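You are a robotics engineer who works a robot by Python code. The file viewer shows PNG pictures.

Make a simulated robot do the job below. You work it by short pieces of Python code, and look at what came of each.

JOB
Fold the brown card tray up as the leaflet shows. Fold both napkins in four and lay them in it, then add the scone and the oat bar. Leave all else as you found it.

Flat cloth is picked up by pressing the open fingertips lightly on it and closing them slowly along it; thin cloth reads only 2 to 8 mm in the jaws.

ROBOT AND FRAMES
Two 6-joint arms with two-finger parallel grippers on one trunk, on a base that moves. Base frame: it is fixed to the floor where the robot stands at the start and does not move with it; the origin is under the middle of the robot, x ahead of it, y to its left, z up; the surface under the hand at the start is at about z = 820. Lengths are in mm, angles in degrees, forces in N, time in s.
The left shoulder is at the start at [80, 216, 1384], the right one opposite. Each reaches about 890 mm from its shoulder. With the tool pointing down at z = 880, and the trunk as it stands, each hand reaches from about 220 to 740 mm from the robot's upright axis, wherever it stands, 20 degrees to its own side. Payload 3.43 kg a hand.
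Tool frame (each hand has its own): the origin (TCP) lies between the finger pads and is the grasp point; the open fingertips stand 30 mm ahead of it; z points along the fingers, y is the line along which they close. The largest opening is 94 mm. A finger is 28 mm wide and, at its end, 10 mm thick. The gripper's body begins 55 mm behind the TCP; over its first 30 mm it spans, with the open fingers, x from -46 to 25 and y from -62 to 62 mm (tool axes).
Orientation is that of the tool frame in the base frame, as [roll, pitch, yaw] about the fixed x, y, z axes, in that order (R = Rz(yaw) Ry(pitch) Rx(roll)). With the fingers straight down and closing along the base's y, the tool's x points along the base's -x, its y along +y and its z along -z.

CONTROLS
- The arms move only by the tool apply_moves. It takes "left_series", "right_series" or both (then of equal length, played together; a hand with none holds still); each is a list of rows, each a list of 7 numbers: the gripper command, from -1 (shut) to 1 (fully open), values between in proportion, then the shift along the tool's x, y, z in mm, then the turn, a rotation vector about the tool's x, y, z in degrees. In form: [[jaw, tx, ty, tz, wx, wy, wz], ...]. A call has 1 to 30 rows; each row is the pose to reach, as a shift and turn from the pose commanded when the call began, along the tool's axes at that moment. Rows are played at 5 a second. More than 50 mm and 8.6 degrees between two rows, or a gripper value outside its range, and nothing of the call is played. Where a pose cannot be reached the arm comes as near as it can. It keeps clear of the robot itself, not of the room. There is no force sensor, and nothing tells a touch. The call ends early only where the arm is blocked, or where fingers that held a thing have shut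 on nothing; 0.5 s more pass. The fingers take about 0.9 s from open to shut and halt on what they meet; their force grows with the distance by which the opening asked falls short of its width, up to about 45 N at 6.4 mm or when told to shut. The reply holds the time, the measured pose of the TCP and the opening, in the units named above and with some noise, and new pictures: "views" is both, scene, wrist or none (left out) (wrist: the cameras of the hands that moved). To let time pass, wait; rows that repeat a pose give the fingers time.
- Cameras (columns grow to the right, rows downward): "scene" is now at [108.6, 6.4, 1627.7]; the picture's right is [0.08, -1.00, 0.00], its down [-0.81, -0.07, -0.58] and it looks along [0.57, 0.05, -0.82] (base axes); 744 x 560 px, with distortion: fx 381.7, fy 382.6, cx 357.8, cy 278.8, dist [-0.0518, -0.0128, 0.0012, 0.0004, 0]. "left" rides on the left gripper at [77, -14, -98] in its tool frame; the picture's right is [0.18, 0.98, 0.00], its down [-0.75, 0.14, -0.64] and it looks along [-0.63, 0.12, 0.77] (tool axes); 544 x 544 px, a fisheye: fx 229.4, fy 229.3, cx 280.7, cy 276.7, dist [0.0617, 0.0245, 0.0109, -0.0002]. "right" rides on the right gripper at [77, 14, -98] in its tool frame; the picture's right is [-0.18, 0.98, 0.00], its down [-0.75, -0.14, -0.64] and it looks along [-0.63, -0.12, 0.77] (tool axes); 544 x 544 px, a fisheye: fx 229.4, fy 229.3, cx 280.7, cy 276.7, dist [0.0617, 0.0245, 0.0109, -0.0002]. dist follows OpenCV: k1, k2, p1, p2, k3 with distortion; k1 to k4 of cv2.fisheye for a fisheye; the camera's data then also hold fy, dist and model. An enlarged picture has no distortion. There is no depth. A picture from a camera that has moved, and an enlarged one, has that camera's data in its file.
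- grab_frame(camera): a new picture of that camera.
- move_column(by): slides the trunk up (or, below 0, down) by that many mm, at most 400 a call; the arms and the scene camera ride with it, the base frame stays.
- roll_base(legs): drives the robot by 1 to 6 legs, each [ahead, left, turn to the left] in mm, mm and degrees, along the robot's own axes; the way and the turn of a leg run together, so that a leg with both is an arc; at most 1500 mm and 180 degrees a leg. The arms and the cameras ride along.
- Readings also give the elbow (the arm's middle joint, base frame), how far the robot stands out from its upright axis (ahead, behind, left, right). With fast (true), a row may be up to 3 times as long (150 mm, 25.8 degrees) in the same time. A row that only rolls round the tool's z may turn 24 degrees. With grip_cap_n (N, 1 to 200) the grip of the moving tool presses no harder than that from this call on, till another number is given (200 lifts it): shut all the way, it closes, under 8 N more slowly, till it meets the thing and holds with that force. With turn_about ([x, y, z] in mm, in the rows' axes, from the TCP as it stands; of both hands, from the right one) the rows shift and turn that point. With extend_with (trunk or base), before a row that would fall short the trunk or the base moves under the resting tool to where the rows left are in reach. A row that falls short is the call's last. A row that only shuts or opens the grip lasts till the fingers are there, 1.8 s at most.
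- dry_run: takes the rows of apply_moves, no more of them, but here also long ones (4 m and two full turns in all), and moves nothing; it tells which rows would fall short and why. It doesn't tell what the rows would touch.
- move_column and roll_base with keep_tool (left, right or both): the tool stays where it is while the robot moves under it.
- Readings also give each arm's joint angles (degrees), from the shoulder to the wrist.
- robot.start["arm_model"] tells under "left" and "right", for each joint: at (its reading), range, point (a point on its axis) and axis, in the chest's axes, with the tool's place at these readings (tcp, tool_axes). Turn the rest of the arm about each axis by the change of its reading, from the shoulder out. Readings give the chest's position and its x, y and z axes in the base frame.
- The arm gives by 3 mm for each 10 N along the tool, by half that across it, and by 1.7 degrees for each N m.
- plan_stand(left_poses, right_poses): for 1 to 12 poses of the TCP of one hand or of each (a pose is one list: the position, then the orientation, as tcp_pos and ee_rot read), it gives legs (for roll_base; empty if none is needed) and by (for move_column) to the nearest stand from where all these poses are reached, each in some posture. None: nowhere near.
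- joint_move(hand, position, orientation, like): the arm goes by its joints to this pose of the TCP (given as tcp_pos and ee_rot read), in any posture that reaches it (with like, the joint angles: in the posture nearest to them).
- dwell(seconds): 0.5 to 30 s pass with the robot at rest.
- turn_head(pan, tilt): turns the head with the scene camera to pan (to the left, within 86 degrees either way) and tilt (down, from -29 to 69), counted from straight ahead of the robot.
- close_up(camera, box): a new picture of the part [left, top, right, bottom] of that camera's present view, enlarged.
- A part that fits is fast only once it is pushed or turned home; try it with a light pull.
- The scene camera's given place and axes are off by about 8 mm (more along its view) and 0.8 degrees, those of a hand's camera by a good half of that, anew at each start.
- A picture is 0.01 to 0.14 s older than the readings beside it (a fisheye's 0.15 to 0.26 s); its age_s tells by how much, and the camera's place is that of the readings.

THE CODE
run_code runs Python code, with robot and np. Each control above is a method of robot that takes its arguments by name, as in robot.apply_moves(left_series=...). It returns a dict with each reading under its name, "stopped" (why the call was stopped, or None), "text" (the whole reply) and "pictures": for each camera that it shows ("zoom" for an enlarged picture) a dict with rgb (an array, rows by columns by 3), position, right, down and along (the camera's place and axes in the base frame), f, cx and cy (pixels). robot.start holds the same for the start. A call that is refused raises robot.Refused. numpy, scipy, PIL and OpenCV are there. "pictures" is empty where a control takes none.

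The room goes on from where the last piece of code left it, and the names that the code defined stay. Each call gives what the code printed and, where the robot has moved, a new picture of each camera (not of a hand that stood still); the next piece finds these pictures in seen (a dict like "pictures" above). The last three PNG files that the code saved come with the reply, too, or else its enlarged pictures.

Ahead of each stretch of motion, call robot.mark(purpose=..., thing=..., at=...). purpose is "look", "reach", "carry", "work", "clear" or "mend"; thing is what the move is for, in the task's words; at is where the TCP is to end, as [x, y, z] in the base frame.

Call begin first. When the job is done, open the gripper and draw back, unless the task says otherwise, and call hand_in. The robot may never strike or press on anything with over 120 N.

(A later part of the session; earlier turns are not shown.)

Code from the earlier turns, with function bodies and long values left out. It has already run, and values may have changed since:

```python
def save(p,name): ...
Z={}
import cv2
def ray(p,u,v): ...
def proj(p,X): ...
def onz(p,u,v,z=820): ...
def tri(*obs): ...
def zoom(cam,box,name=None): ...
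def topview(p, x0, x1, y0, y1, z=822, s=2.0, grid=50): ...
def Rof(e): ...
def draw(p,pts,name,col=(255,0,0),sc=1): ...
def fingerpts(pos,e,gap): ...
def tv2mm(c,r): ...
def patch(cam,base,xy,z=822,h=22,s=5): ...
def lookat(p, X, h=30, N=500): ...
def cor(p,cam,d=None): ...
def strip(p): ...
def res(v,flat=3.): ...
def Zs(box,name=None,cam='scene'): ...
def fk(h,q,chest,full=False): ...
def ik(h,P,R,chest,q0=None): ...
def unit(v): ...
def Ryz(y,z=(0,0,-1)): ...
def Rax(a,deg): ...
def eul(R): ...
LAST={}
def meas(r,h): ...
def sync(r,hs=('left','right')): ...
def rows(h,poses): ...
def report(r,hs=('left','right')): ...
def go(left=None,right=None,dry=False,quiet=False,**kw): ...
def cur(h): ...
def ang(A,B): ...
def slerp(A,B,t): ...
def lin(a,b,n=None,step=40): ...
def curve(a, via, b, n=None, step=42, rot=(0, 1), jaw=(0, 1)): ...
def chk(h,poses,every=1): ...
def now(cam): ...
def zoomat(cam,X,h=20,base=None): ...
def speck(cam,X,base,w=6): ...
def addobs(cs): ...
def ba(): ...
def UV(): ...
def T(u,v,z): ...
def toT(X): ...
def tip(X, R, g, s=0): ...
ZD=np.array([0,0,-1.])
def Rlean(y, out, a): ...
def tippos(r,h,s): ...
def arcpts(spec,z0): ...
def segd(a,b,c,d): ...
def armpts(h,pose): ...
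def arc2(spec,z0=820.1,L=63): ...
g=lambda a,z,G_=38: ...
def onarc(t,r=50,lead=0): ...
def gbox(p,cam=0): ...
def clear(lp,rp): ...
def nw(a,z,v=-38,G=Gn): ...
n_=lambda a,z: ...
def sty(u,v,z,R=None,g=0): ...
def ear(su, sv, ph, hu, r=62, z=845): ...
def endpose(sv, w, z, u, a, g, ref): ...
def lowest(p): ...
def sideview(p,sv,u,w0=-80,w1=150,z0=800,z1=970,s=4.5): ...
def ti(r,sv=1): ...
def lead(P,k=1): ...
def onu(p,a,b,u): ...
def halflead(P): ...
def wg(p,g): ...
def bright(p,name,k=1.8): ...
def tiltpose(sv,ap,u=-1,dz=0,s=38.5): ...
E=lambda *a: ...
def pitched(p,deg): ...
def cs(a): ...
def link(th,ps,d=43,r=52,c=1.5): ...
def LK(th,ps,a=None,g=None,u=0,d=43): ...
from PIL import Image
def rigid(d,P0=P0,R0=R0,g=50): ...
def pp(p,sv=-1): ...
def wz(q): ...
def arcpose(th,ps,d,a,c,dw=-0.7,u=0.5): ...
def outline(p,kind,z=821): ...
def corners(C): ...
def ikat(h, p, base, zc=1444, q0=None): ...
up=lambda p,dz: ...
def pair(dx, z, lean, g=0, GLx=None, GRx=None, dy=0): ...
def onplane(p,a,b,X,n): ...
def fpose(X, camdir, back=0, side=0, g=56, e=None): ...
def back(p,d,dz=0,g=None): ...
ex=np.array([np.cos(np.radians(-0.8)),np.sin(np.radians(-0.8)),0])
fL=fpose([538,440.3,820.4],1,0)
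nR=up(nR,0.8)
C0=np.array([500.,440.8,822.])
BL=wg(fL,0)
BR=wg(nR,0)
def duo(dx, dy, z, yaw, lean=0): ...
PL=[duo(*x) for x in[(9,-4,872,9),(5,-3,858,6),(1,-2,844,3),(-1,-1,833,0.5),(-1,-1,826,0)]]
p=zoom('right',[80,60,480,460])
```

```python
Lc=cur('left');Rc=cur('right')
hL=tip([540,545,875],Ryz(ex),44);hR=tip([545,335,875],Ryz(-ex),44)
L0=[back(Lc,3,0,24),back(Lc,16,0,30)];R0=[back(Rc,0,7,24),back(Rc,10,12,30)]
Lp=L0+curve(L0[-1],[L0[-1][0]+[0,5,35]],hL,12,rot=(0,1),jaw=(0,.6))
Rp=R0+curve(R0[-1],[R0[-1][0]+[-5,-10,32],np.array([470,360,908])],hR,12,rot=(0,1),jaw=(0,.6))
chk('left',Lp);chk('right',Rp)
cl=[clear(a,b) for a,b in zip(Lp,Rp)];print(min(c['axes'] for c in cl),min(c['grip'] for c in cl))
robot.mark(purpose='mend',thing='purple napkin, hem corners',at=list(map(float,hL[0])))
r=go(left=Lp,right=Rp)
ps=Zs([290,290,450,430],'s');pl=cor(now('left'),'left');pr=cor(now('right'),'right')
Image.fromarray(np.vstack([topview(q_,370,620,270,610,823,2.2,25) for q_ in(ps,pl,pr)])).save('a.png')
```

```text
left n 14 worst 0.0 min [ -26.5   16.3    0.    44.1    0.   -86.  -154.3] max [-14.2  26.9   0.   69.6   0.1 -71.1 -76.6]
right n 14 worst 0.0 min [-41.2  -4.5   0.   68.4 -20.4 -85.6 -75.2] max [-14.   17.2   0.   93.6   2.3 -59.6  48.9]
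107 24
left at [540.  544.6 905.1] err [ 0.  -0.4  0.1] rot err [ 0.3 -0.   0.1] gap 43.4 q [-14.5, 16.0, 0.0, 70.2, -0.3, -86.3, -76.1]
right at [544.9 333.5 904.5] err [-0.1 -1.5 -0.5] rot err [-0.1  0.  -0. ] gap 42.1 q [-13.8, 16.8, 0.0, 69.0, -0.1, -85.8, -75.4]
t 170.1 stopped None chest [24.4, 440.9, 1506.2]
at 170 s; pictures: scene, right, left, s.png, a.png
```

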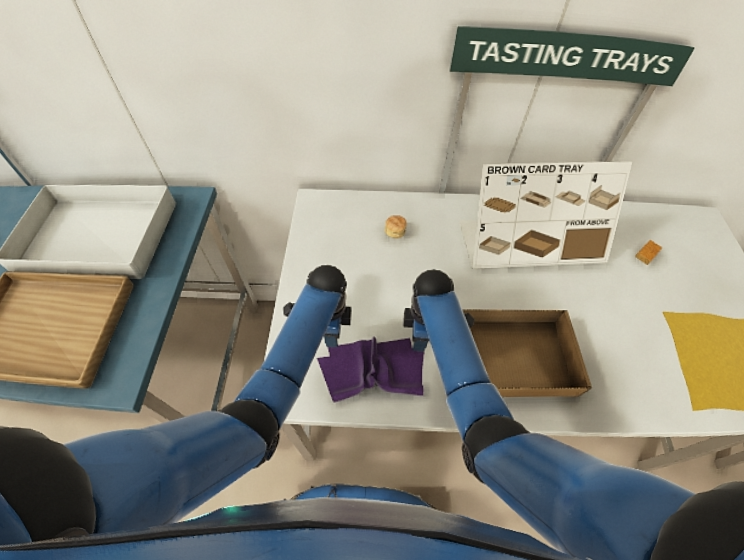

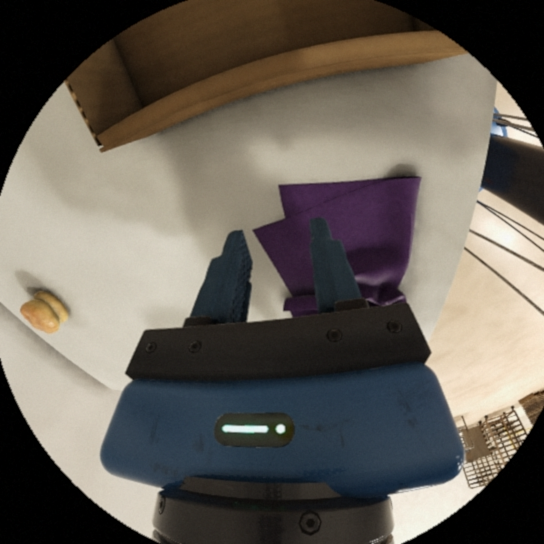

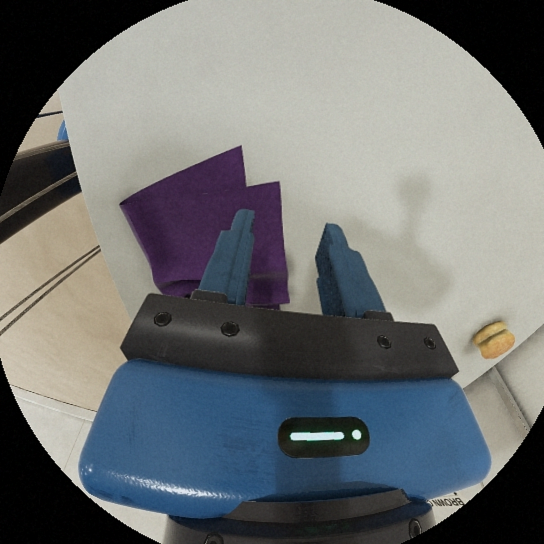

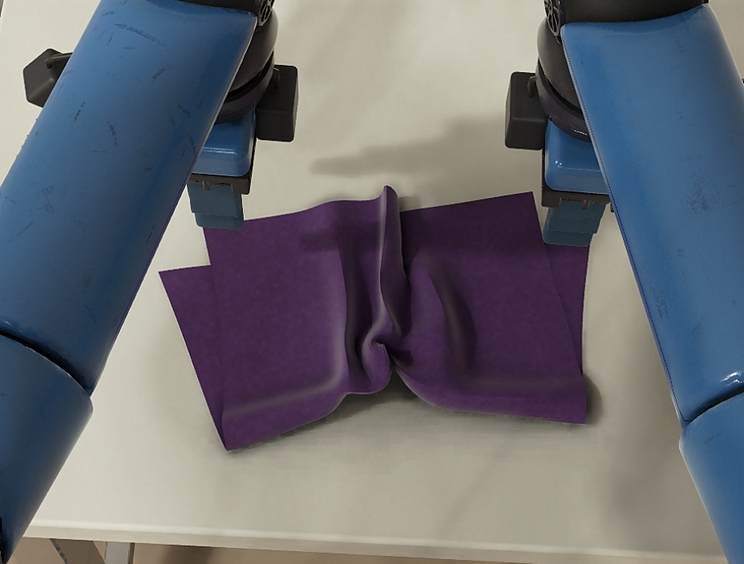

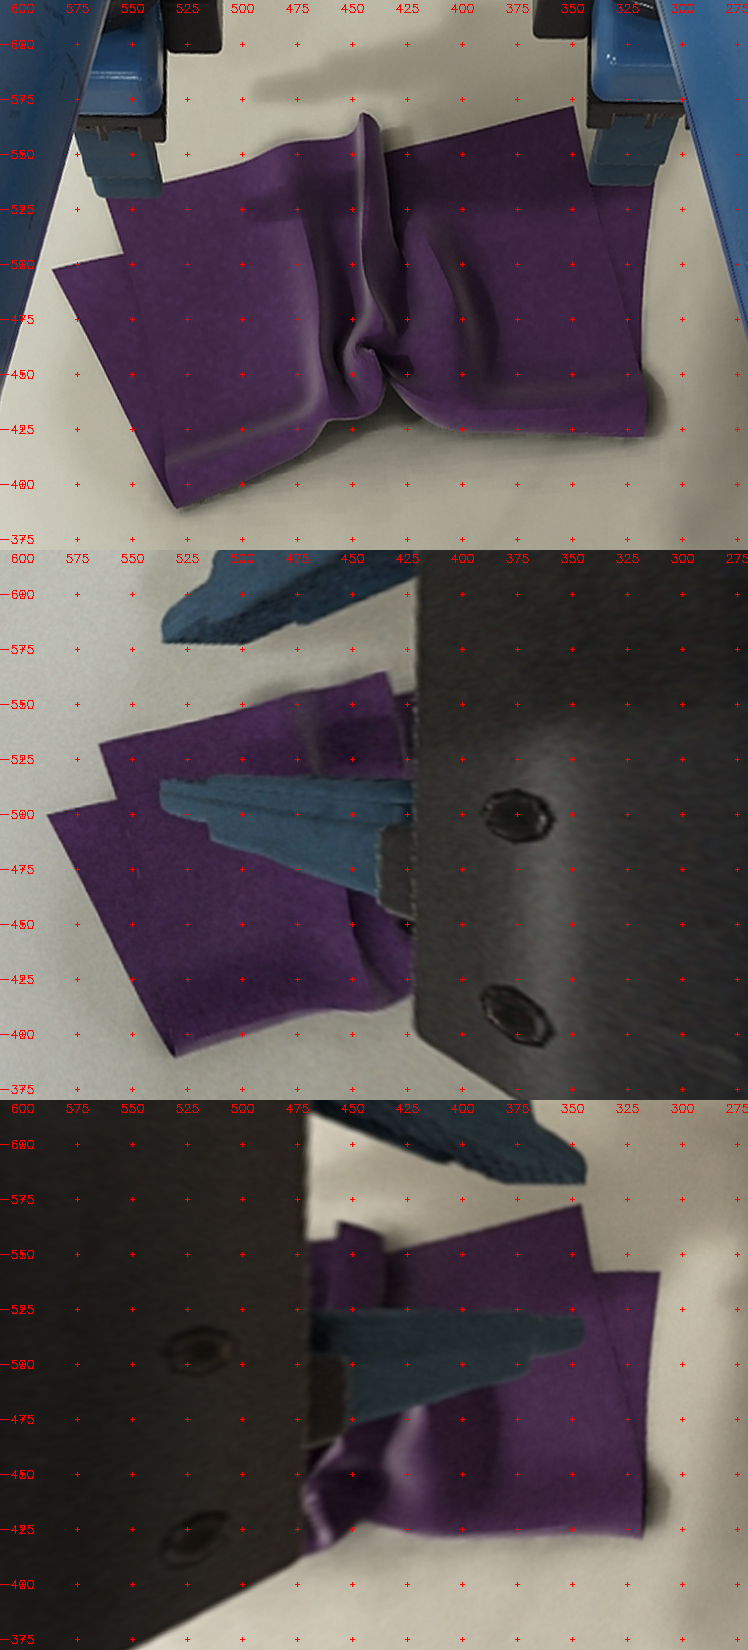

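```python
def evec(a): return np.array([np.cos(np.radians(a)),np.sin(np.radians(a)),0]),np.array([-np.sin(np.radians(a)),np.cos(np.radians(a)),0])
def catch(X,out,camdir,g,dh,z):
    # X: xy of the jaw centre; out: direction of the finger that stands on the table; dh: how much lower it is; z: its tip height
    a=np.degrees(np.arcsin(dh/(max(g,18)+10)))
    y=np.cross(ZD,camdir)
    R=Rlean(y,out,a)
    return tip([X[0],X[1],z+(g+10)/2*np.sin(np.radians(a))],R,g)
e1,e2=evec(13.5)
cl_=np.array([532,564.5,0])-21*e1-22*e2+[0.2,1.0,0];cr_=np.array([572.3,347,0])-21*e1+22*e2+[0,1.5,0]
gl=catch(cl_,e1,e2,50,1.7,818.0);gr=catch(cr_,e1,-e2,50,1.7,818.0)
print(gl[1][:,0],gr[1][:,0],[ (p_[0]+p_[1]@[0,s*30,30]).round(1) for p_ in(gl,gr) for s in(1,-1)])
Lp=curve(cur('left'),[gl[0]+[0,0,30]],up(gl,10),4,jaw=(0,.5))+[up(gl,4),gl]
Rp=curve(cur('right'),[gr[0]+[0,0,30]],up(gr,10),4,jaw=(0,.5))+[up(gr,4),gr]
chk('left',Lp);chk('right',Rp);print(clear(gl,gr))
robot.mark(purpose='mend',thing='purple napkin, hem corners',at=list(map(float,gl[0])))
r=go(left=Lp,right=Rp)
p=zoom('left',[170,110,410,350]);bright(p,'b.png',1.8)
p=zoom('right',[150,110,390,350]);bright(p,'c.png',1.6)
```

```text
[-0.2  1.  -0. ] [ 0.2 -1.   0. ] [array([546.1, 546.2, 818. ]), array([487.8, 532.2, 819.7]), array([517.6, 358. , 819.7]), array([575.9, 372. , 818. ])]
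left n 6 worst 0.0 min [-15.5  14.6   0.   59.4   0.2 -85.3 -72.5] max [-14.7  16.2   0.   69.5   0.8 -77.  -61.2]
right n 6 worst 0.0 min [-17.5  18.    0.   47.1   0.  -84.2 -86.1] max [-15.1  24.2   0.   65.8   0.1 -72.9 -77.7]
{'axes': 177, 'grip': 80, 'ik': (0.0, 0.0)}
left at [517.4 538.4 851.2] err [-0.3 -1.   2.4] rot err [ 0.  -0.1 -0.3] gap 50.3 q [-15.5, 16.1, 0.0, 59.9, 0.8, -77.4, -61.4]
right at [547.4 363.7 851.1] err [-0.2 -1.5  2.3] rot err [ 0.  -0.  -0.1] gap 50.0 q [-17.3, 24.1, 0.0, 47.6, 0.1, -73.4, -86.2]
t 171.6 stopped None chest [22.7, 440.8, 1506.3]
at 172 s; pictures: scene, right, left, b.png, c.png
```

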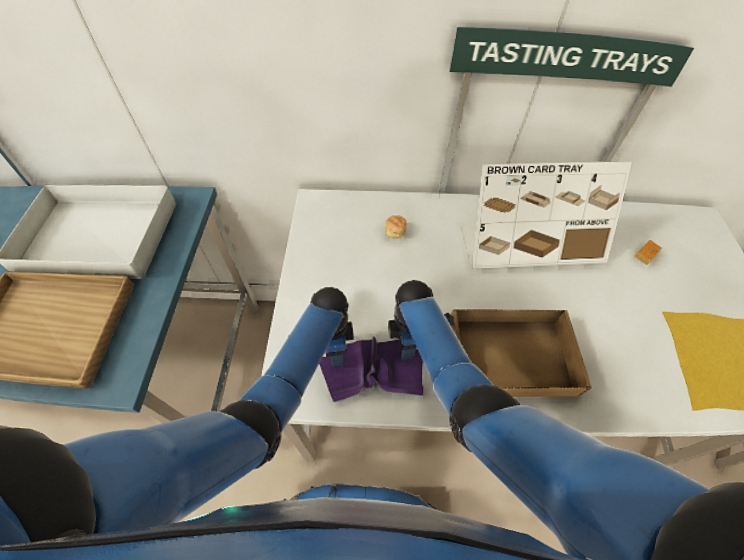

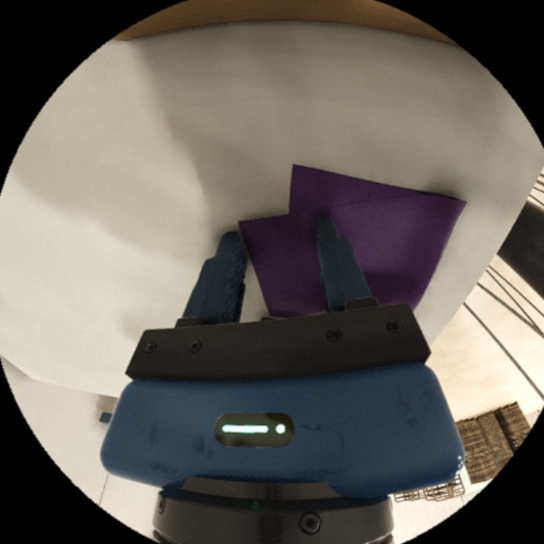

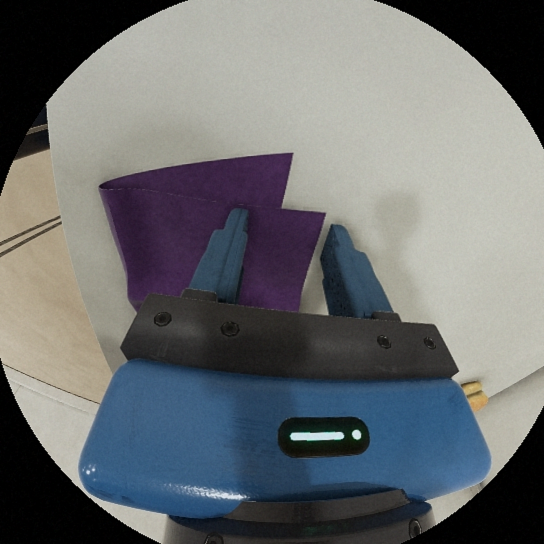

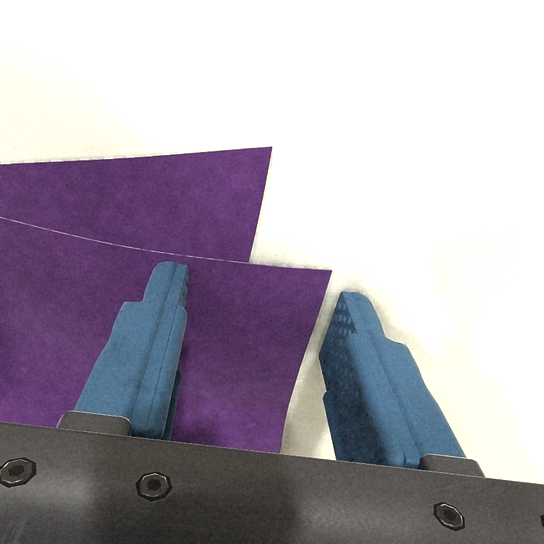

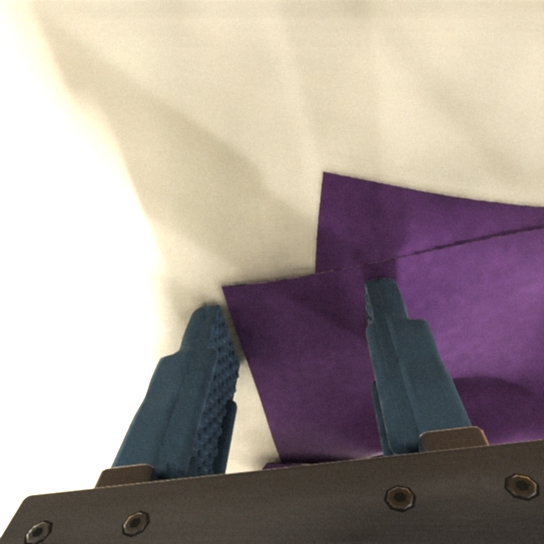

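```python
gs=[45,40,35,30,25,20,15,10,0,0,0]
prev=[50]+gs
Lp=[wg(catch(cl_,e1,e2,g0,1.7,818.0),g) for g0,g in zip(prev,gs)];Rp=[wg(catch(cr_,e1,-e2,g0,1.7,818.0),g) for g0,g in zip(prev,gs)]
r=go(left=Lp[:10],right=Rp[:10])
p=zoom('left',[170,110,410,350]);bright(p,'b.png',1.8)
p=zoom('right',[150,110,390,350]);bright(p,'c.png',1.6)
```

```text
left at [518.9 538.8 851.7] err [ 0.2 -0.8  3.5] rot err [ 0.1 -0.4 -0.1] gap 2.2 q [-15.1, 17.4, 0.0, 58.2, 1.5, -78.3, -61.8]
right at [549.4 364.6 851.6] err [ 0.9 -0.8  3.4] rot err [-0.1 -0.   0.1] gap 2.2 q [-17.3, 26.2, 0.0, 44.1, 0.1, -73.9, -86.3]
t 183.6 stopped None chest [22.8, 440.7, 1506.2]
at 184 s; pictures: scene, right, left, b.png, c.png
```

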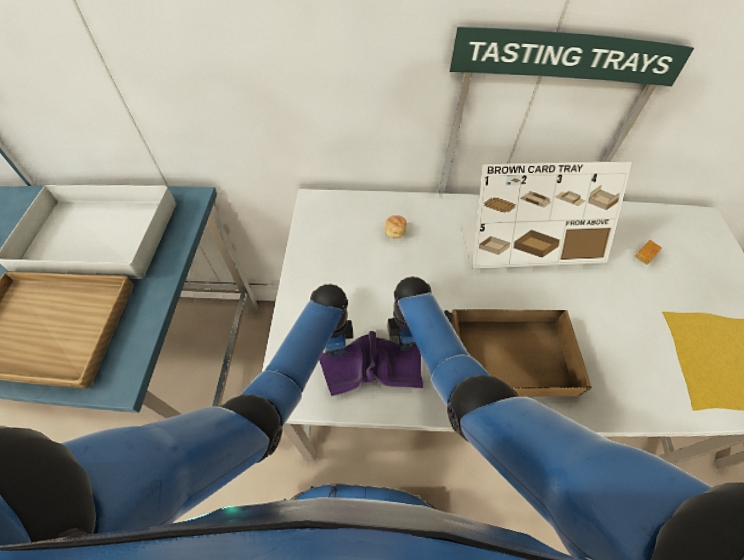

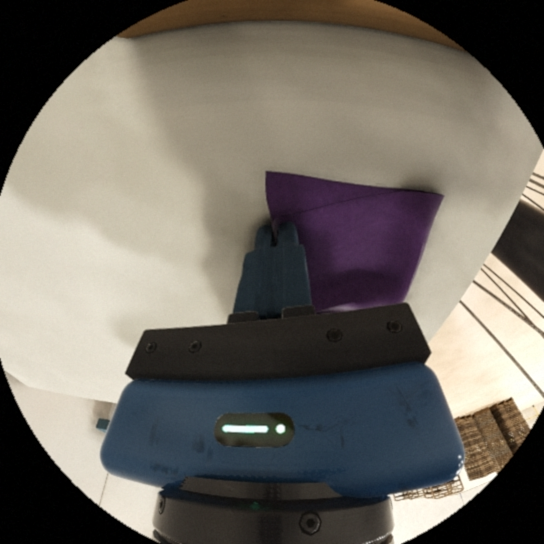

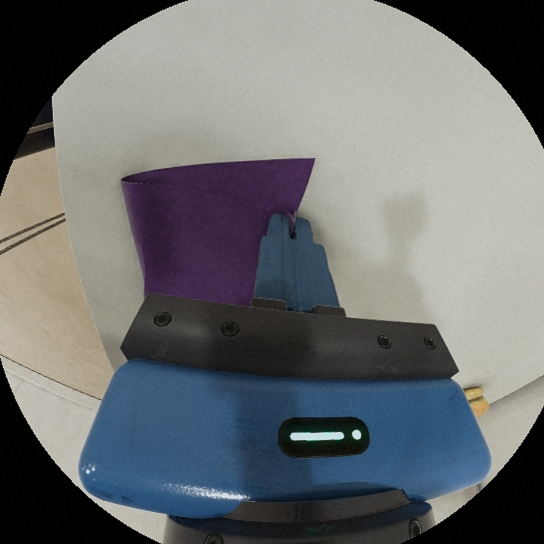

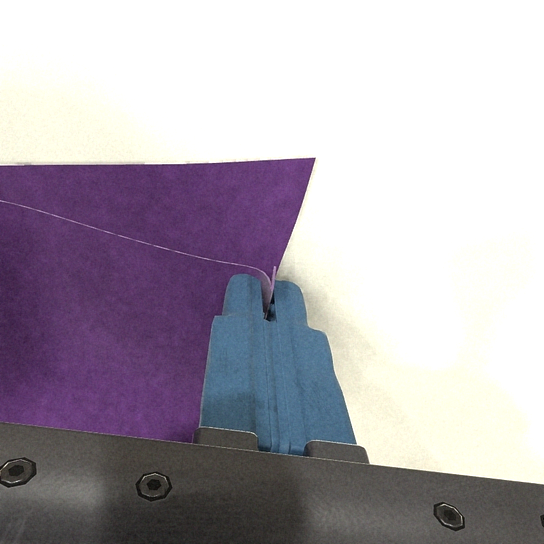

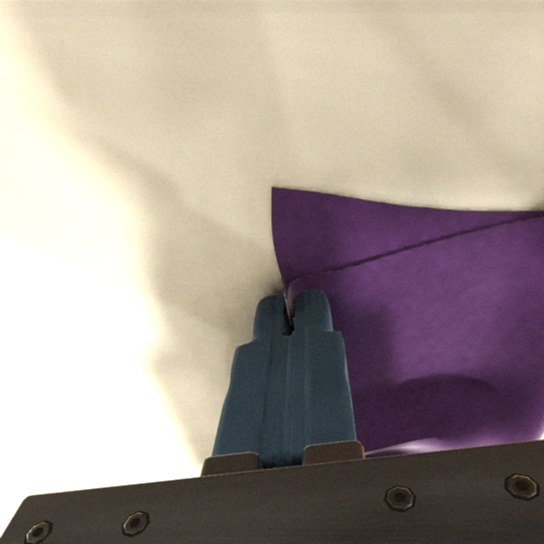

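```python
def duo2(c,yaw,span,z,lean=0,hy=None,sl=0,sr=0,g=0):
    # c: xy midway between the fingertips; lean: fingers point along +e1; sl/sr: wrists lean outward (left/right hand)
    a,b=evec(yaw);out=[]
    for s,sd in((1,sl),(-1,sr)):
        a2,b2=evec(yaw if hy is None else hy)
        R=Rax(b2,-lean)@Rax(a2,-s*sd)@Ryz(s*a2)
        X=np.array([c[0],c[1],z])+s*span/2*b
        out.append(tip(X,R,g))
    return out
def ikq(h,p):
    r=LAST['r'];ch=np.array(r['chest position']);A=np.array(r['chest axes']).T
    q,e=ik(h,A.T@(p[0]-ch),A.T@p[1],np.zeros(3),r[h+'_joint angles']);return q,round(e,1)
t=duo2([500,450],0,232,1000,20,sl=10,sr=10);print(t[0][1][:,2],t[1][1][:,2])
for yaw,c in[(-45,(495,480)),(-45,(525,470)),(-30,(490,475)),(-30,(520,470))]:
    for lean,sr in[(0,0),(20,0),(20,20),(30,15)]:
        a,b=duo2(c,yaw,232,1075,lean,sr=sr);print(yaw,c,lean,sr,ikq('left',a),ikq('right',b))
```

```text
[ 0.3 -0.2 -0.9] [ 0.3  0.2 -0.9]
-45 (495, 480) 0 0 (array([ -11.2,   23.9,    0. ,   93.1,    0. , -115. , -123.7]), 12.2) (array([ -29.2,    1. ,    0. ,  121.6,    0. , -115. ,  -15.9]), 38.5)
-45 (495, 480) 20 0 (array([  -5.1,   14.6,    0. ,  106.1,   13.1, -104.8, -124.7]), 0.0) (array([ -42.1,    0.6,    0. ,  121.6,  -23.1, -115. ,  -14.8]), 20.4)
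-45 (495, 480) 20 20 (array([  -5.1,   14.6,    0. ,  106.1,   13.1, -104.8, -124.7]), 0.0) (array([-40.3,  -9.8,   0. , 132.3, -17.2, -99.5, -14.6]), 0.0)
-45 (495, 480) 30 15 (array([  -1.6,    9.5,    0. ,  109.8,   20.2,  -96.2, -127. ]), 0.0) (array([ -48.3,   -7.6,    0. ,  128. ,  -30.7, -103.1,  -12.5]), 0.0)
-45 (525, 470) 0 0 (array([ -11.7,   29.6,    0. ,   85.2,    0. , -114.9, -123.3]), 0.0) (array([ -25.6,    4.8,    0. ,  117.3,    0. , -115. ,  -19.4]), 36.5)
-45 (525, 470) 20 0 (array([  -6. ,   19.1,    0. ,   99.5,   12.7, -102.5, -124.4]), 0.0) (array([ -37.7,    4. ,    0. ,  118.3,  -22.7, -115. ,  -18.8]), 14.1)
-45 (525, 470) 20 20 (array([  -6. ,   19.1,    0. ,   99.5,   12.7, -102.5, -124.4]), 0.0) (array([-34.8,  -7. ,   0. , 129.6, -14.9, -98.4, -19.2]), 0.0)
-45 (525, 470) 30 15 (array([  -2.9,   13.9,    0. ,  103.7,   19.7,  -94.2, -126.5]), 0.0) (array([ -42.7,   -5.4,    0. ,  125.8,  -28.7, -100.7,  -16.8]), 0.0)
-30 (490, 475) 0 0 (array([ -10.3,   18.2,    0. ,  100.8,    0. , -115. , -109.7]), 22.0) (array([ -24.4,    2.1,    0. ,  120.4,    0. , -115. ,  -35.6]), 38.0)
-30 (490, 475) 20 0 (array([  -6.2,    8.7,    0. ,  114.3,    8.2, -104.4, -110.5]), 0.0) (array([ -36.2,    0.4,    0. ,  124.4,  -20.2, -115. ,  -34.1]), 0.4)
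-30 (490, 475) 20 20 (array([  -6.2,    8.7,    0. ,  114.3,    8.2, -104.4, -110.5]), 0.0) (array([-27.8, -11.4,   0. , 133.7,  -5.1, -94.8, -37.5]), 0.0)
-30 (490, 475) 30 15 (array([  -3.7,    2.6,    0. ,  118.5,   12.9,  -93.7, -112.4]), 0.0) (array([-37.5, -12.2,   0. , 132.3, -20.3, -93. , -32.6]), 0.0)
-30 (520, 470) 0 0 (array([ -10.2,   23.8,    0. ,   93.3,    0. , -115. , -109.8]), 12.4) (array([ -21.9,    6.6,    0. ,  115.3,    0. , -115. ,  -38.1]), 35.3)
-30 (520, 470) 20 0 (array([  -6.4,   13. ,    0. ,  108.3,    8.1, -102.8, -110.5]), 0.0) (array([ -32.5,    3.7,    0. ,  120.6,  -19.3, -113.6,  -36.9]), 0.0)
-30 (520, 470) 20 20 (array([  -6.4,   13. ,    0. ,  108.3,    8.1, -102.8, -110.5]), 0.0) (array([-24. ,  -7.3,   0. , 130. ,  -3.4, -94.9, -40.7]), 0.0)
-30 (520, 470) 30 15 (array([  -4.1,    7. ,    0. ,  113. ,   12.6,  -92.6, -112.2]), 0.0) (array([-32.8,  -8.7,   0. , 129.1, -18.1, -92. , -36.5]), 0.0)
at 184 s; pictures: none, as the robot has not moved
```

```python
zs=[829,848,876,908,941,974,1005,1032,1054,1070,1078]
sp=[179,192,210,223,229,231,231,231,231,231,231]
PL=[]
for i,(z,s) in enumerate(zip(zs,sp)):
    t=i/10
    c=np.array([534.3,452.5])*(1-t)+np.array([505,478])*t
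    yaw=10-55*t;hy=yaw+3.5*(1-min(1,t*3))
    PL.append(duo2(c,yaw,s,z,-3*(1-t)+25*t,hy=hy,sr=10*t*t))
Lp=[p_[0] for p_ in PL];Rp=[p_[1] for p_ in PL]
chk('left',Lp);chk('right',Rp)
cl=[clear(a,b) for a,b in PL];print(min(c['axes'] for c in cl),min(c['grip'] for c in cl))
print([round(ang(a[1],b[1]),1) for a,b in zip([cur('right')]+Rp,Rp)],[round(np.linalg.norm(a[0]-b[0])) for a,b in zip([cur('right')]+Rp,Rp)])
robot.mark(purpose='mend',thing='purple napkin, hung straight',at=list(map(float,Lp[-1][0])))
r=go(left=Lp,right=Rp)
Zs([280,260,450,420],'a')
```

```text
left n 11 worst 0.0 min [ -14.7    9.8    0.    60.    -0.6 -101.  -125.5] max [ -3.6  17.    0.  106.7  16.5 -79.7 -62. ]
right n 11 worst 0.0 min [ -43.6   -2.3    0.    46.8  -25.9 -109.9  -86.3] max [-17.   25.5   0.  125.9   0.2 -75.3 -15.6]
179 83
[np.float64(0.5), np.float64(7.1), np.float64(7.1), np.float64(7.1), np.float64(6.4), np.float64(6.1), np.float64(6.1), np.float64(6.0), np.float64(5.9), np.float64(5.9), np.float64(5.8)] [11, 23, 32, 35, 36, 36, 35, 31, 27, 23, 18]
left at [ 577.3  567.  1105.6] err [-0.4 -1.6  0.4] rot err [ 0.2 -0.2  0.1] gap 2.2 q [-4.0, 13.3, 0.0, 107.2, 16.1, -100.5, -125.3]
right at [ 411.   399.4 1104.7] err [ 0.2 -2.1 -0.1] rot err [ 0.3 -0.2  0. ] gap 2.2 q [-43.4, -2.9, 0.0, 126.5, -25.8, -109.6, -15.6]
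t 186.5 stopped None chest [24.2, 440.5, 1506.2]
at 187 s; pictures: scene, right, left, a.png
```

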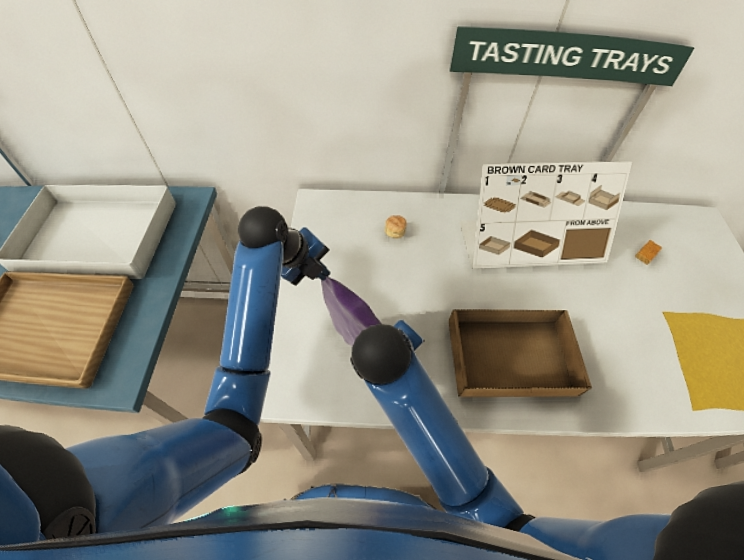

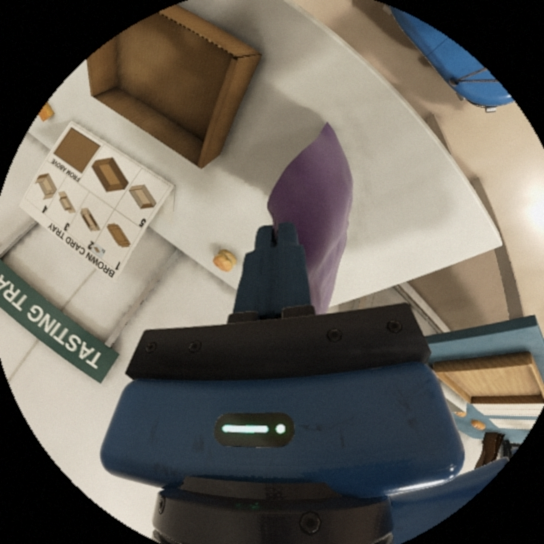

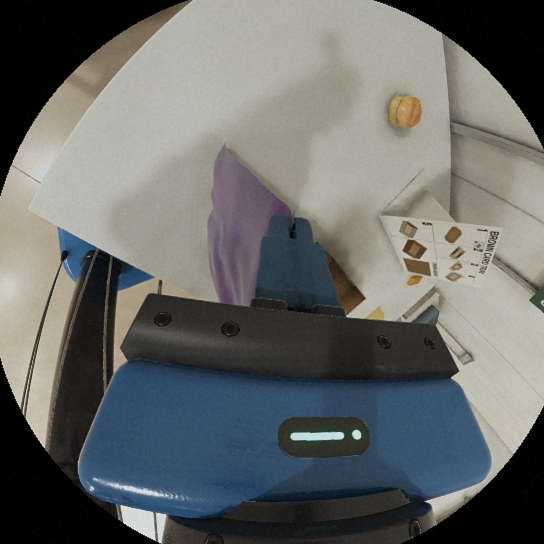

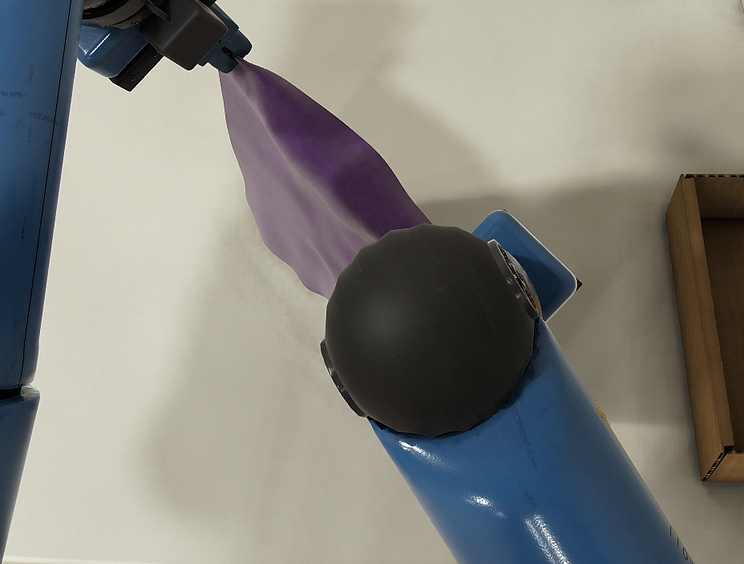

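```python
pl=cor(zoom('left',[170,120,330,280]),'left');bright(pl,'b.png',1.6)
pr=cor(zoom('right',[230,100,390,260]),'right');bright(pr,'c.png',1.4)
a,b=evec(-45);Xp=np.array([505,477,900.])
pL=cor(now('left'),'left');pR=cor(now('right'),'right')
for nm,p,u_,v_ in[('L',pL,224,144),('R',pR,328,122)]:
    o,d=ray(p,u_,v_)
    for z in(821,830,840): X=o+d*(z-o[2])/d[2];print(nm,z,round((X-Xp)@a,1),round((X-Xp)@b,1))
ps=Z['a']
for u_,v_ in[(247,200),(262,238),(303,285),(222,90)]:
    o,d=ray(ps,u_,v_)
    for z in(821,840): X=o+d*(z-o[2])/d[2];print('S',u_,v_,z,round((X-Xp)@a,1),round((X-Xp)@b,1))
```

```text
L 821 17.9 130.5
L 830 15.7 131.8
L 840 13.3 133.2
R 821 32.6 -125.0
R 830 30.2 -127.3
R 840 27.6 -129.9
S 247 200 821 15.3 144.2
S 247 200 840 10.0 135.3
S 262 238 821 3.8 110.9
S 262 238 840 -1.3 102.6
S 303 285 821 2.9 60.3
S 303 285 840 -2.2 53.2
S 222 90 821 62.6 237.9
S 222 90 840 56.3 227.1
at 189 s; pictures: b.png, c.png
```

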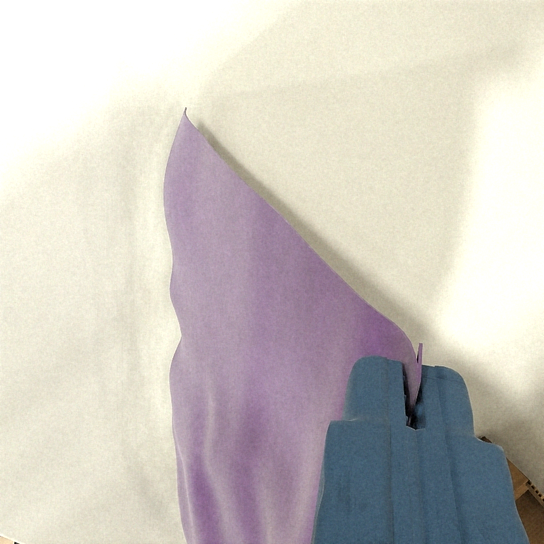

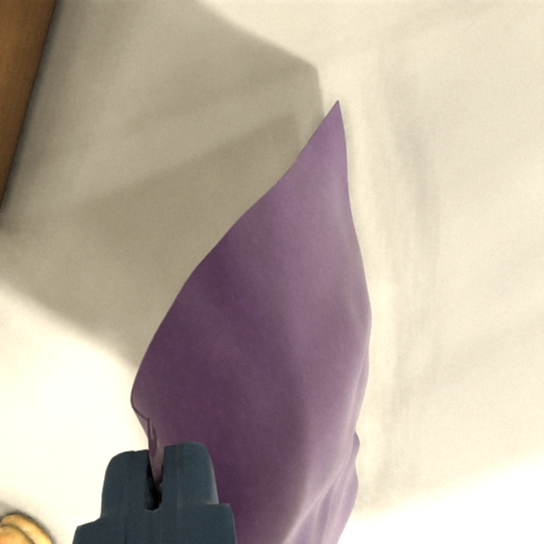

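```python
a,b=evec(-45);O=np.array([505,478,0.])
def P2(s,z,lean,sr=0,t=0,g=0,yaw=-45,span=232): return duo2(O+a*s+b*t,yaw,span,z,lean,sr=sr,g=g)
PL=[P2(*x) for x in[(7,1071,25,9,1),(23,1061,24,7,3),(43,1050,23,4,5),(64,1035,22,2,7),(86,1015,21,0,8),(108,993,20,0,8),(130,969,20,0,8),(149,946,20,0,8),(160,930,20,0,8)]]
Lp=[p_[0] for p_ in PL];Rp=[p_[1] for p_ in PL]
chk('left',Lp);chk('right',Rp)
robot.mark(purpose='work',thing='purple napkin, first fold',at=list(map(float,Lp[-1][0])))
r=go(left=Lp,right=Rp)
ps=Zs([290,260,460,420],'s');pl=cor(now('left'),'left');pr=cor(now('right'),'right')
def locview(p,O,a,b,s0,s1,t0,t1,z=822,k=2.2,grid=25):
    H=int((s1-s0)*k);W=int((t1-t0)*k)
    tt,ss=np.meshgrid(t1-(np.arange(W)+.5)/k,s1-(np.arange(H)+.5)/k)
    P=np.array([O[0],O[1],z])+np.outer(ss.ravel(),a)+np.outer(tt.ravel(),b)
    uv=proj(p,P).astype(np.float32)
    im=np.ascontiguousarray(cv2.remap(p['rgb'],uv[:,0].reshape(H,W),uv[:,1].reshape(H,W),cv2.INTER_CUBIC))
    for s in np.arange(np.ceil(s0/grid)*grid,s1,grid):
        r_=int((s1-s)*k);cv2.putText(im,str(int(s)),(2,r_+4),0,.4,(255,0,0),1)
        for t in np.arange(np.ceil(t0/grid)*grid,t1,grid): cv2.drawMarker(im,(int((t1-t)*k),r_),(255,0,0),cv2.MARKER_CROSS,5,1)
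    for t in np.arange(np.ceil(t0/grid)*grid,t1,grid): cv2.putText(im,str(int(t)),(int((t1-t)*k)-12,12),0,.4,(255,0,0),1)
    return im
Image.fromarray(np.vstack([locview(q_,O,a,b,-30,190,-170,190) for q_ in(ps,pl,pr)])).save('a.png')
```

```text
left n 9 worst 0.0 min [ -15.1   14.     0.    38.    10.7  -99.  -125.5] max [  -4.1   40.1    0.   104.8   16.3  -61.  -122.7]
right n 9 worst 0.0 min [ -42.5   -2.2    0.    89.7  -25.8 -109.3  -28.1] max [-17.6   6.9   0.  124.5 -17.7 -87.2 -16. ]
left at [697.8 458.4 959.4] err [-0.8 -1.4  1.2] rot err [ 0.2 -0.2 -0. ] gap 2.2 q [-15.3, 39.7, 0.0, 38.9, 10.8, -61.4, -123.5]
right at [533.8 294.4 958.3] err [-0.7 -1.4  0.1] rot err [ 0.1  0.1 -0.1] gap 2.2 q [-17.3, 6.8, 0.0, 90.0, -17.6, -87.4, -28.3]
t 191.1 stopped None chest [23.5, 441.0, 1506.2]
at 191 s; pictures: scene, right, left, s.png, a.png
```

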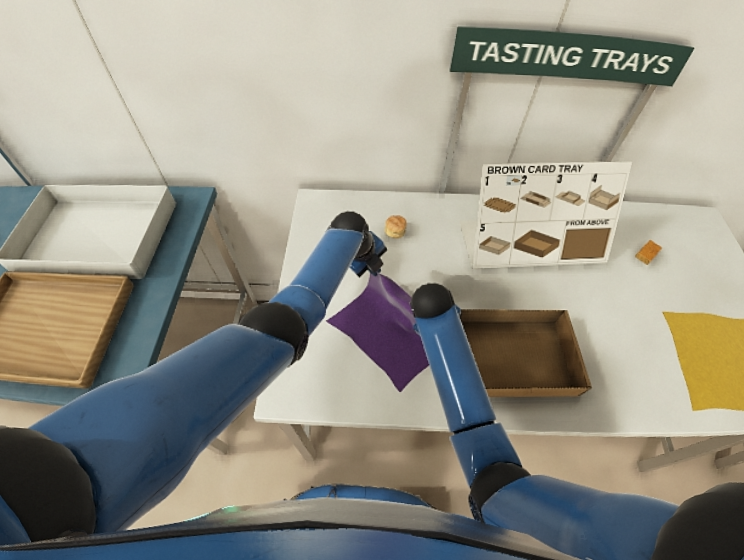

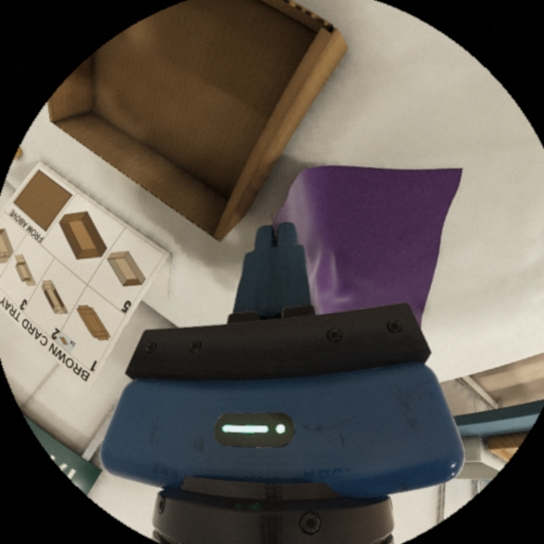

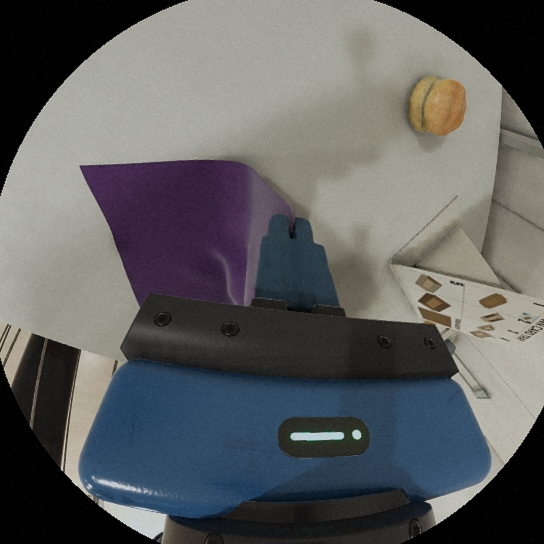

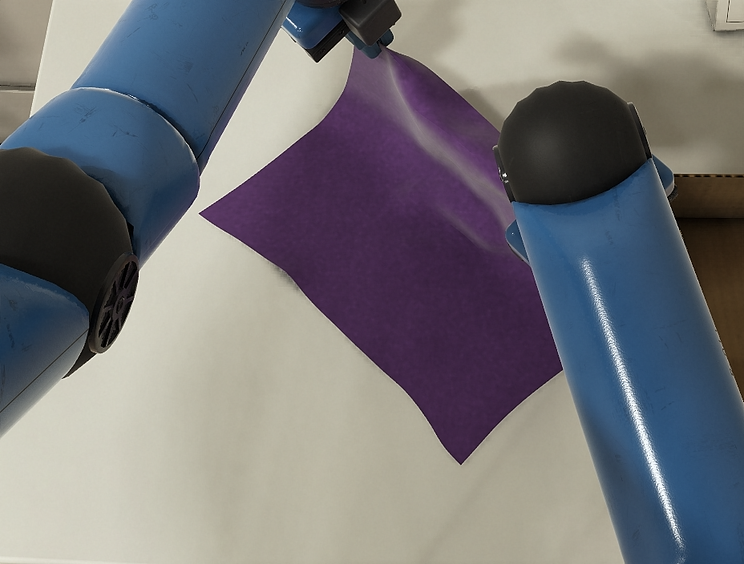

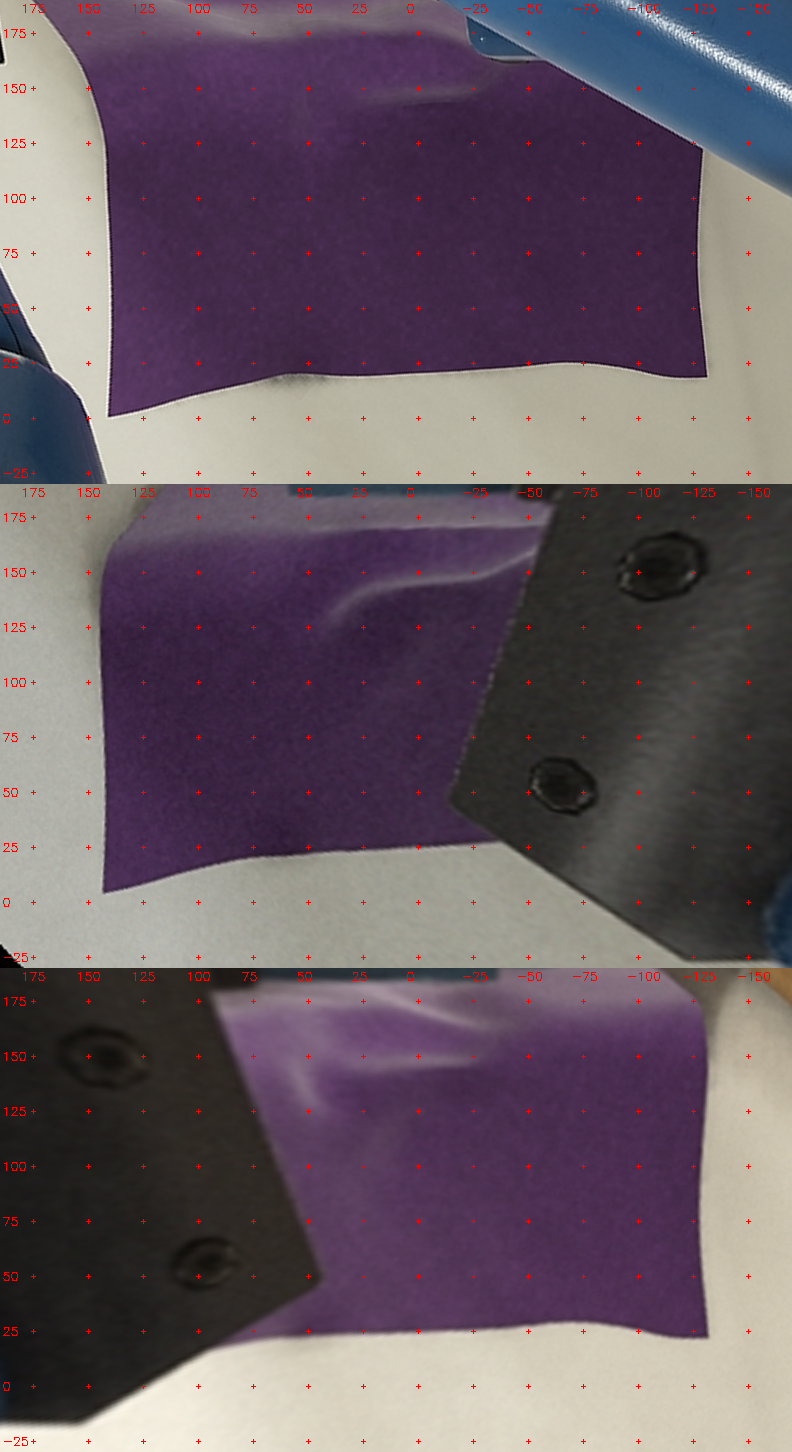

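```python
seq=[(150,926,20),(132,917,21),(112,902,22),(92,883,24),(74,863,26),(59,846,28),(50,835,30),(47,830,30)]
PL=[P2(s,z,l,0,8,yaw=-45+3*(i+1)/8) for i,(s,z,l) in enumerate(seq)]
Lp=[p_[0] for p_ in PL];Rp=[p_[1] for p_ in PL]
chk('left',Lp);chk('right',Rp);print(clear(*PL[-1]))
robot.mark(purpose='work',thing='purple napkin, first fold',at=list(map(float,Lp[-1][0])))
r=go(left=Lp,right=Rp)
ps=Zs([290,260,460,420],'s');pl=cor(now('left'),'left');pr=cor(now('right'),'right')
Image.fromarray(np.vstack([locview(q_,O,a,b,-30,190,-170,190) for q_ in(ps,pl,pr)])).save('a.png')
```

```text
left n 8 worst 0.0 min [ -14.6   17.6    0.    41.7   11.2  -63.3 -138.7] max [  -5.5   37.6    0.    54.9   23.4  -48.5 -123.8]
right n 8 worst 0.0 min [-38.3   1.9   0.   73.7 -31.  -86.9 -27.2] max [-18.6   6.2   0.   89.8 -17.8 -73.1  -1.3]
{'axes': 196, 'grip': 136, 'ik': (0.0, 0.0)}
left at [609.9 545.7 855.9] err [-0.5 -1.  -0.1] rot err [ 0.2  0.2 -0.2] gap 2.2 q [-5.6, 17.4, 0.0, 53.8, 23.0, -49.0, -138.4]
right at [454.8 372.6 855.5] err [-0.3 -1.7 -0.5] rot err [ 0.3 -0.1 -0.2] gap 2.2 q [-38.2, 2.0, 0.0, 74.2, -30.9, -73.0, -1.1]
t 193.4 stopped None chest [24.4, 440.6, 1506.2]
at 194 s; pictures: scene, right, left, s.png, a.png
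```

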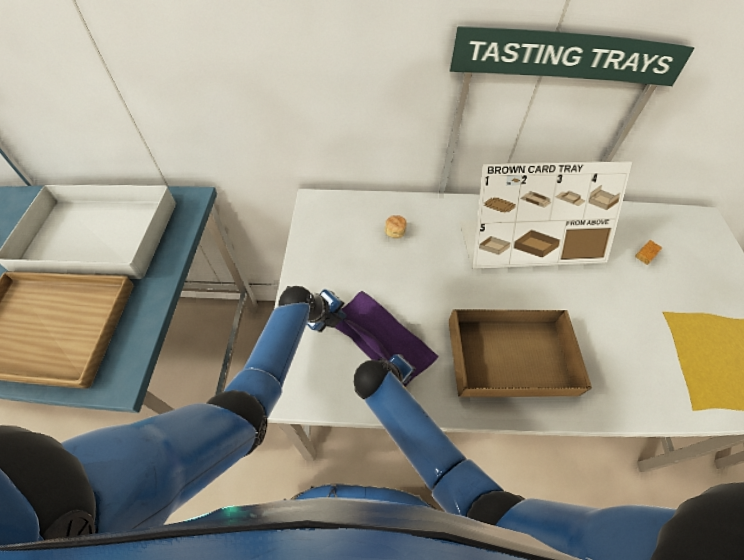

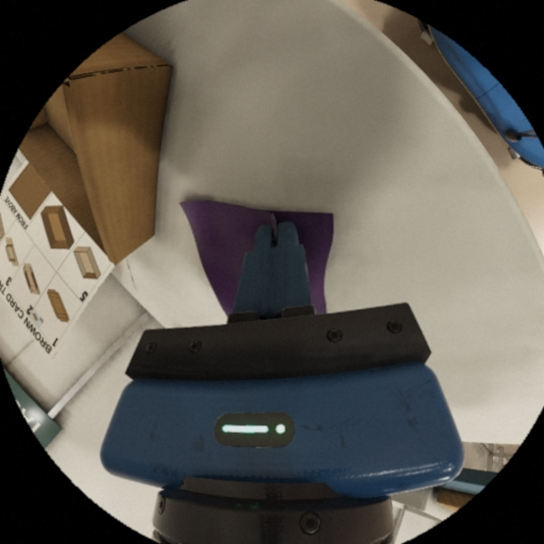

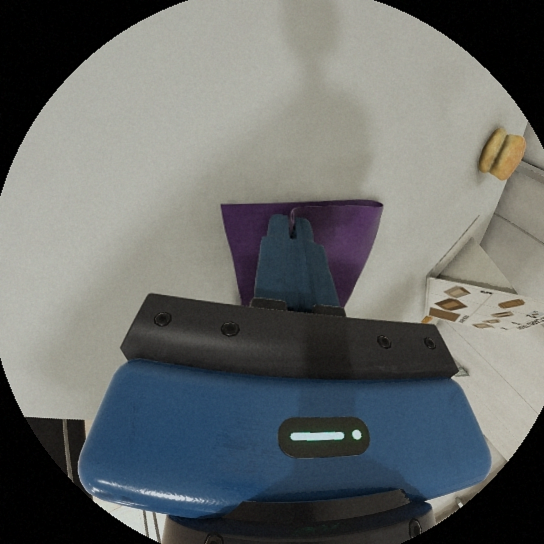

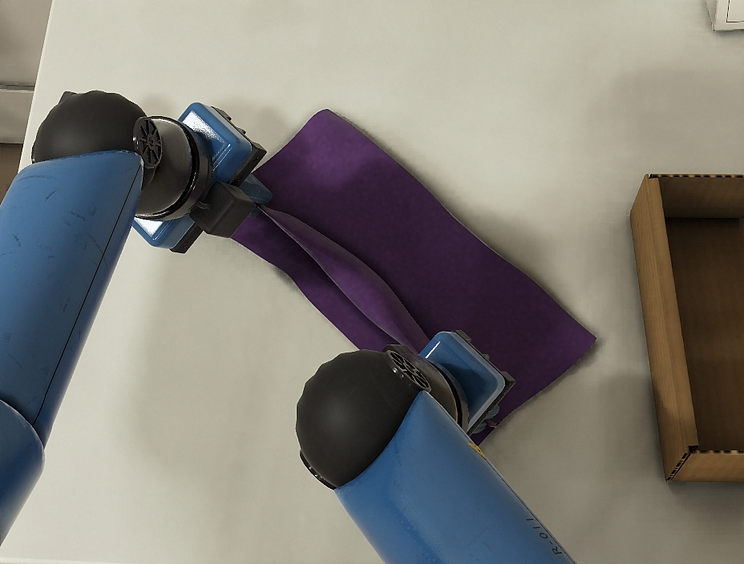

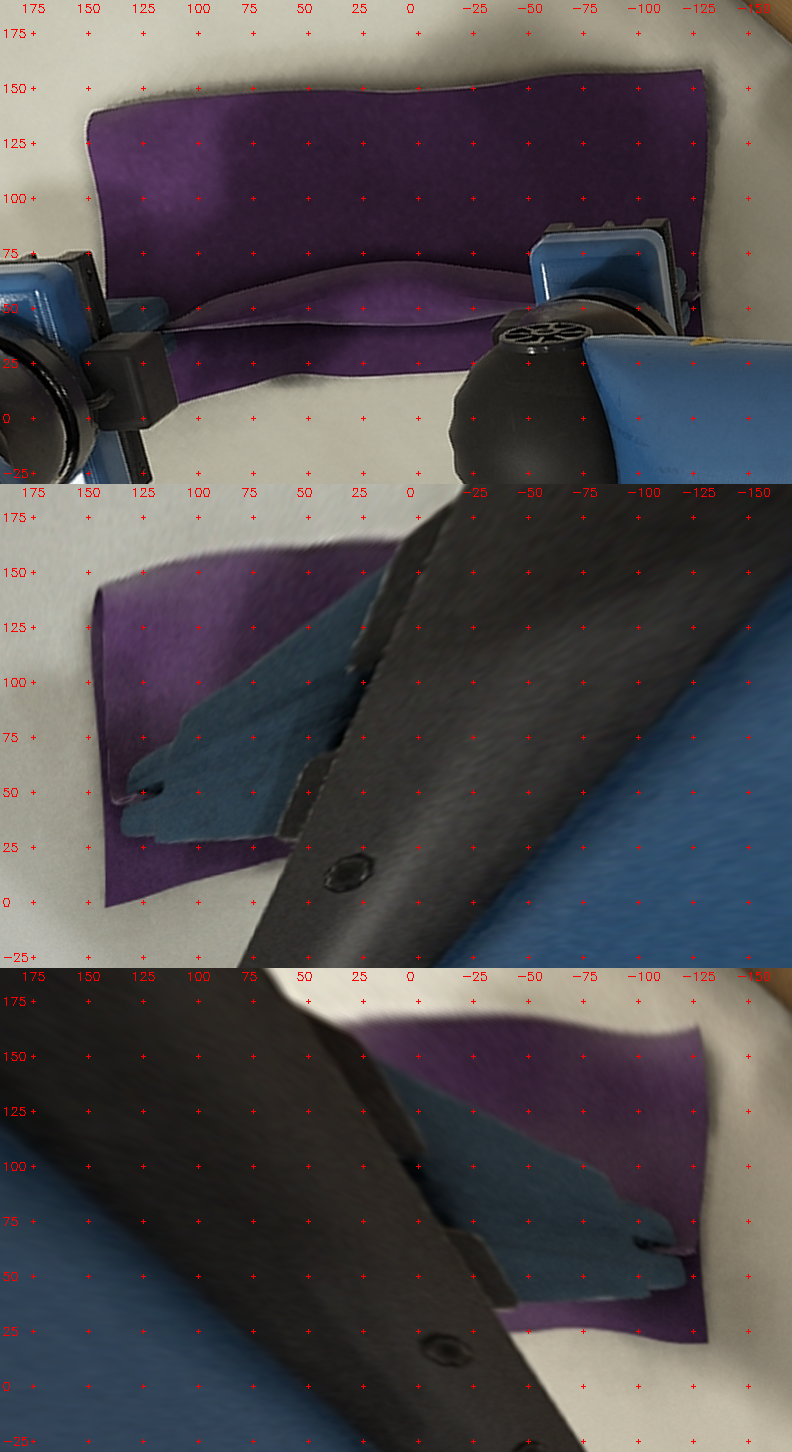

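```python
PL=[P2(47,832,25,0,8,g=18,yaw=-42),P2(47,833,19,0,8,g=30,yaw=-42),P2(46,832.5,14,0,8,g=30,yaw=-42)]
robot.mark(purpose='clear',thing='purple napkin hem',at=list(map(float,PL[-1][0][0])))
r=go(left=[p_[0] for p_ in PL],right=[p_[1] for p_ in PL])
Zs([290,260,460,420],'a')
p=zoom('left',[200,150,400,350]);bright(p,'b.png',1.8)
p=zoom('right',[170,150,370,350]);bright(p,'c.png',1.8)
```

```text
left at [615.1 541.8 862.7] err [-0.3 -0.4  1.1] rot err [ 0.1  0.2 -0.2] gap 30.2 q [-9.7, 26.0, 0.0, 45.8, 8.5, -60.3, -125.9]
right at [459.7 368.7 861.4] err [-0.5 -1.1 -0.2] rot err [ 0.4 -0.1  0.2] gap 30.2 q [-28.9, 3.0, 0.0, 78.1, -13.3, -76.5, -16.7]
t 194.8 stopped None chest [24.0, 441.0, 1506.2]
at 195 s; pictures: scene, right, left, a.png, b.png, c.png
```

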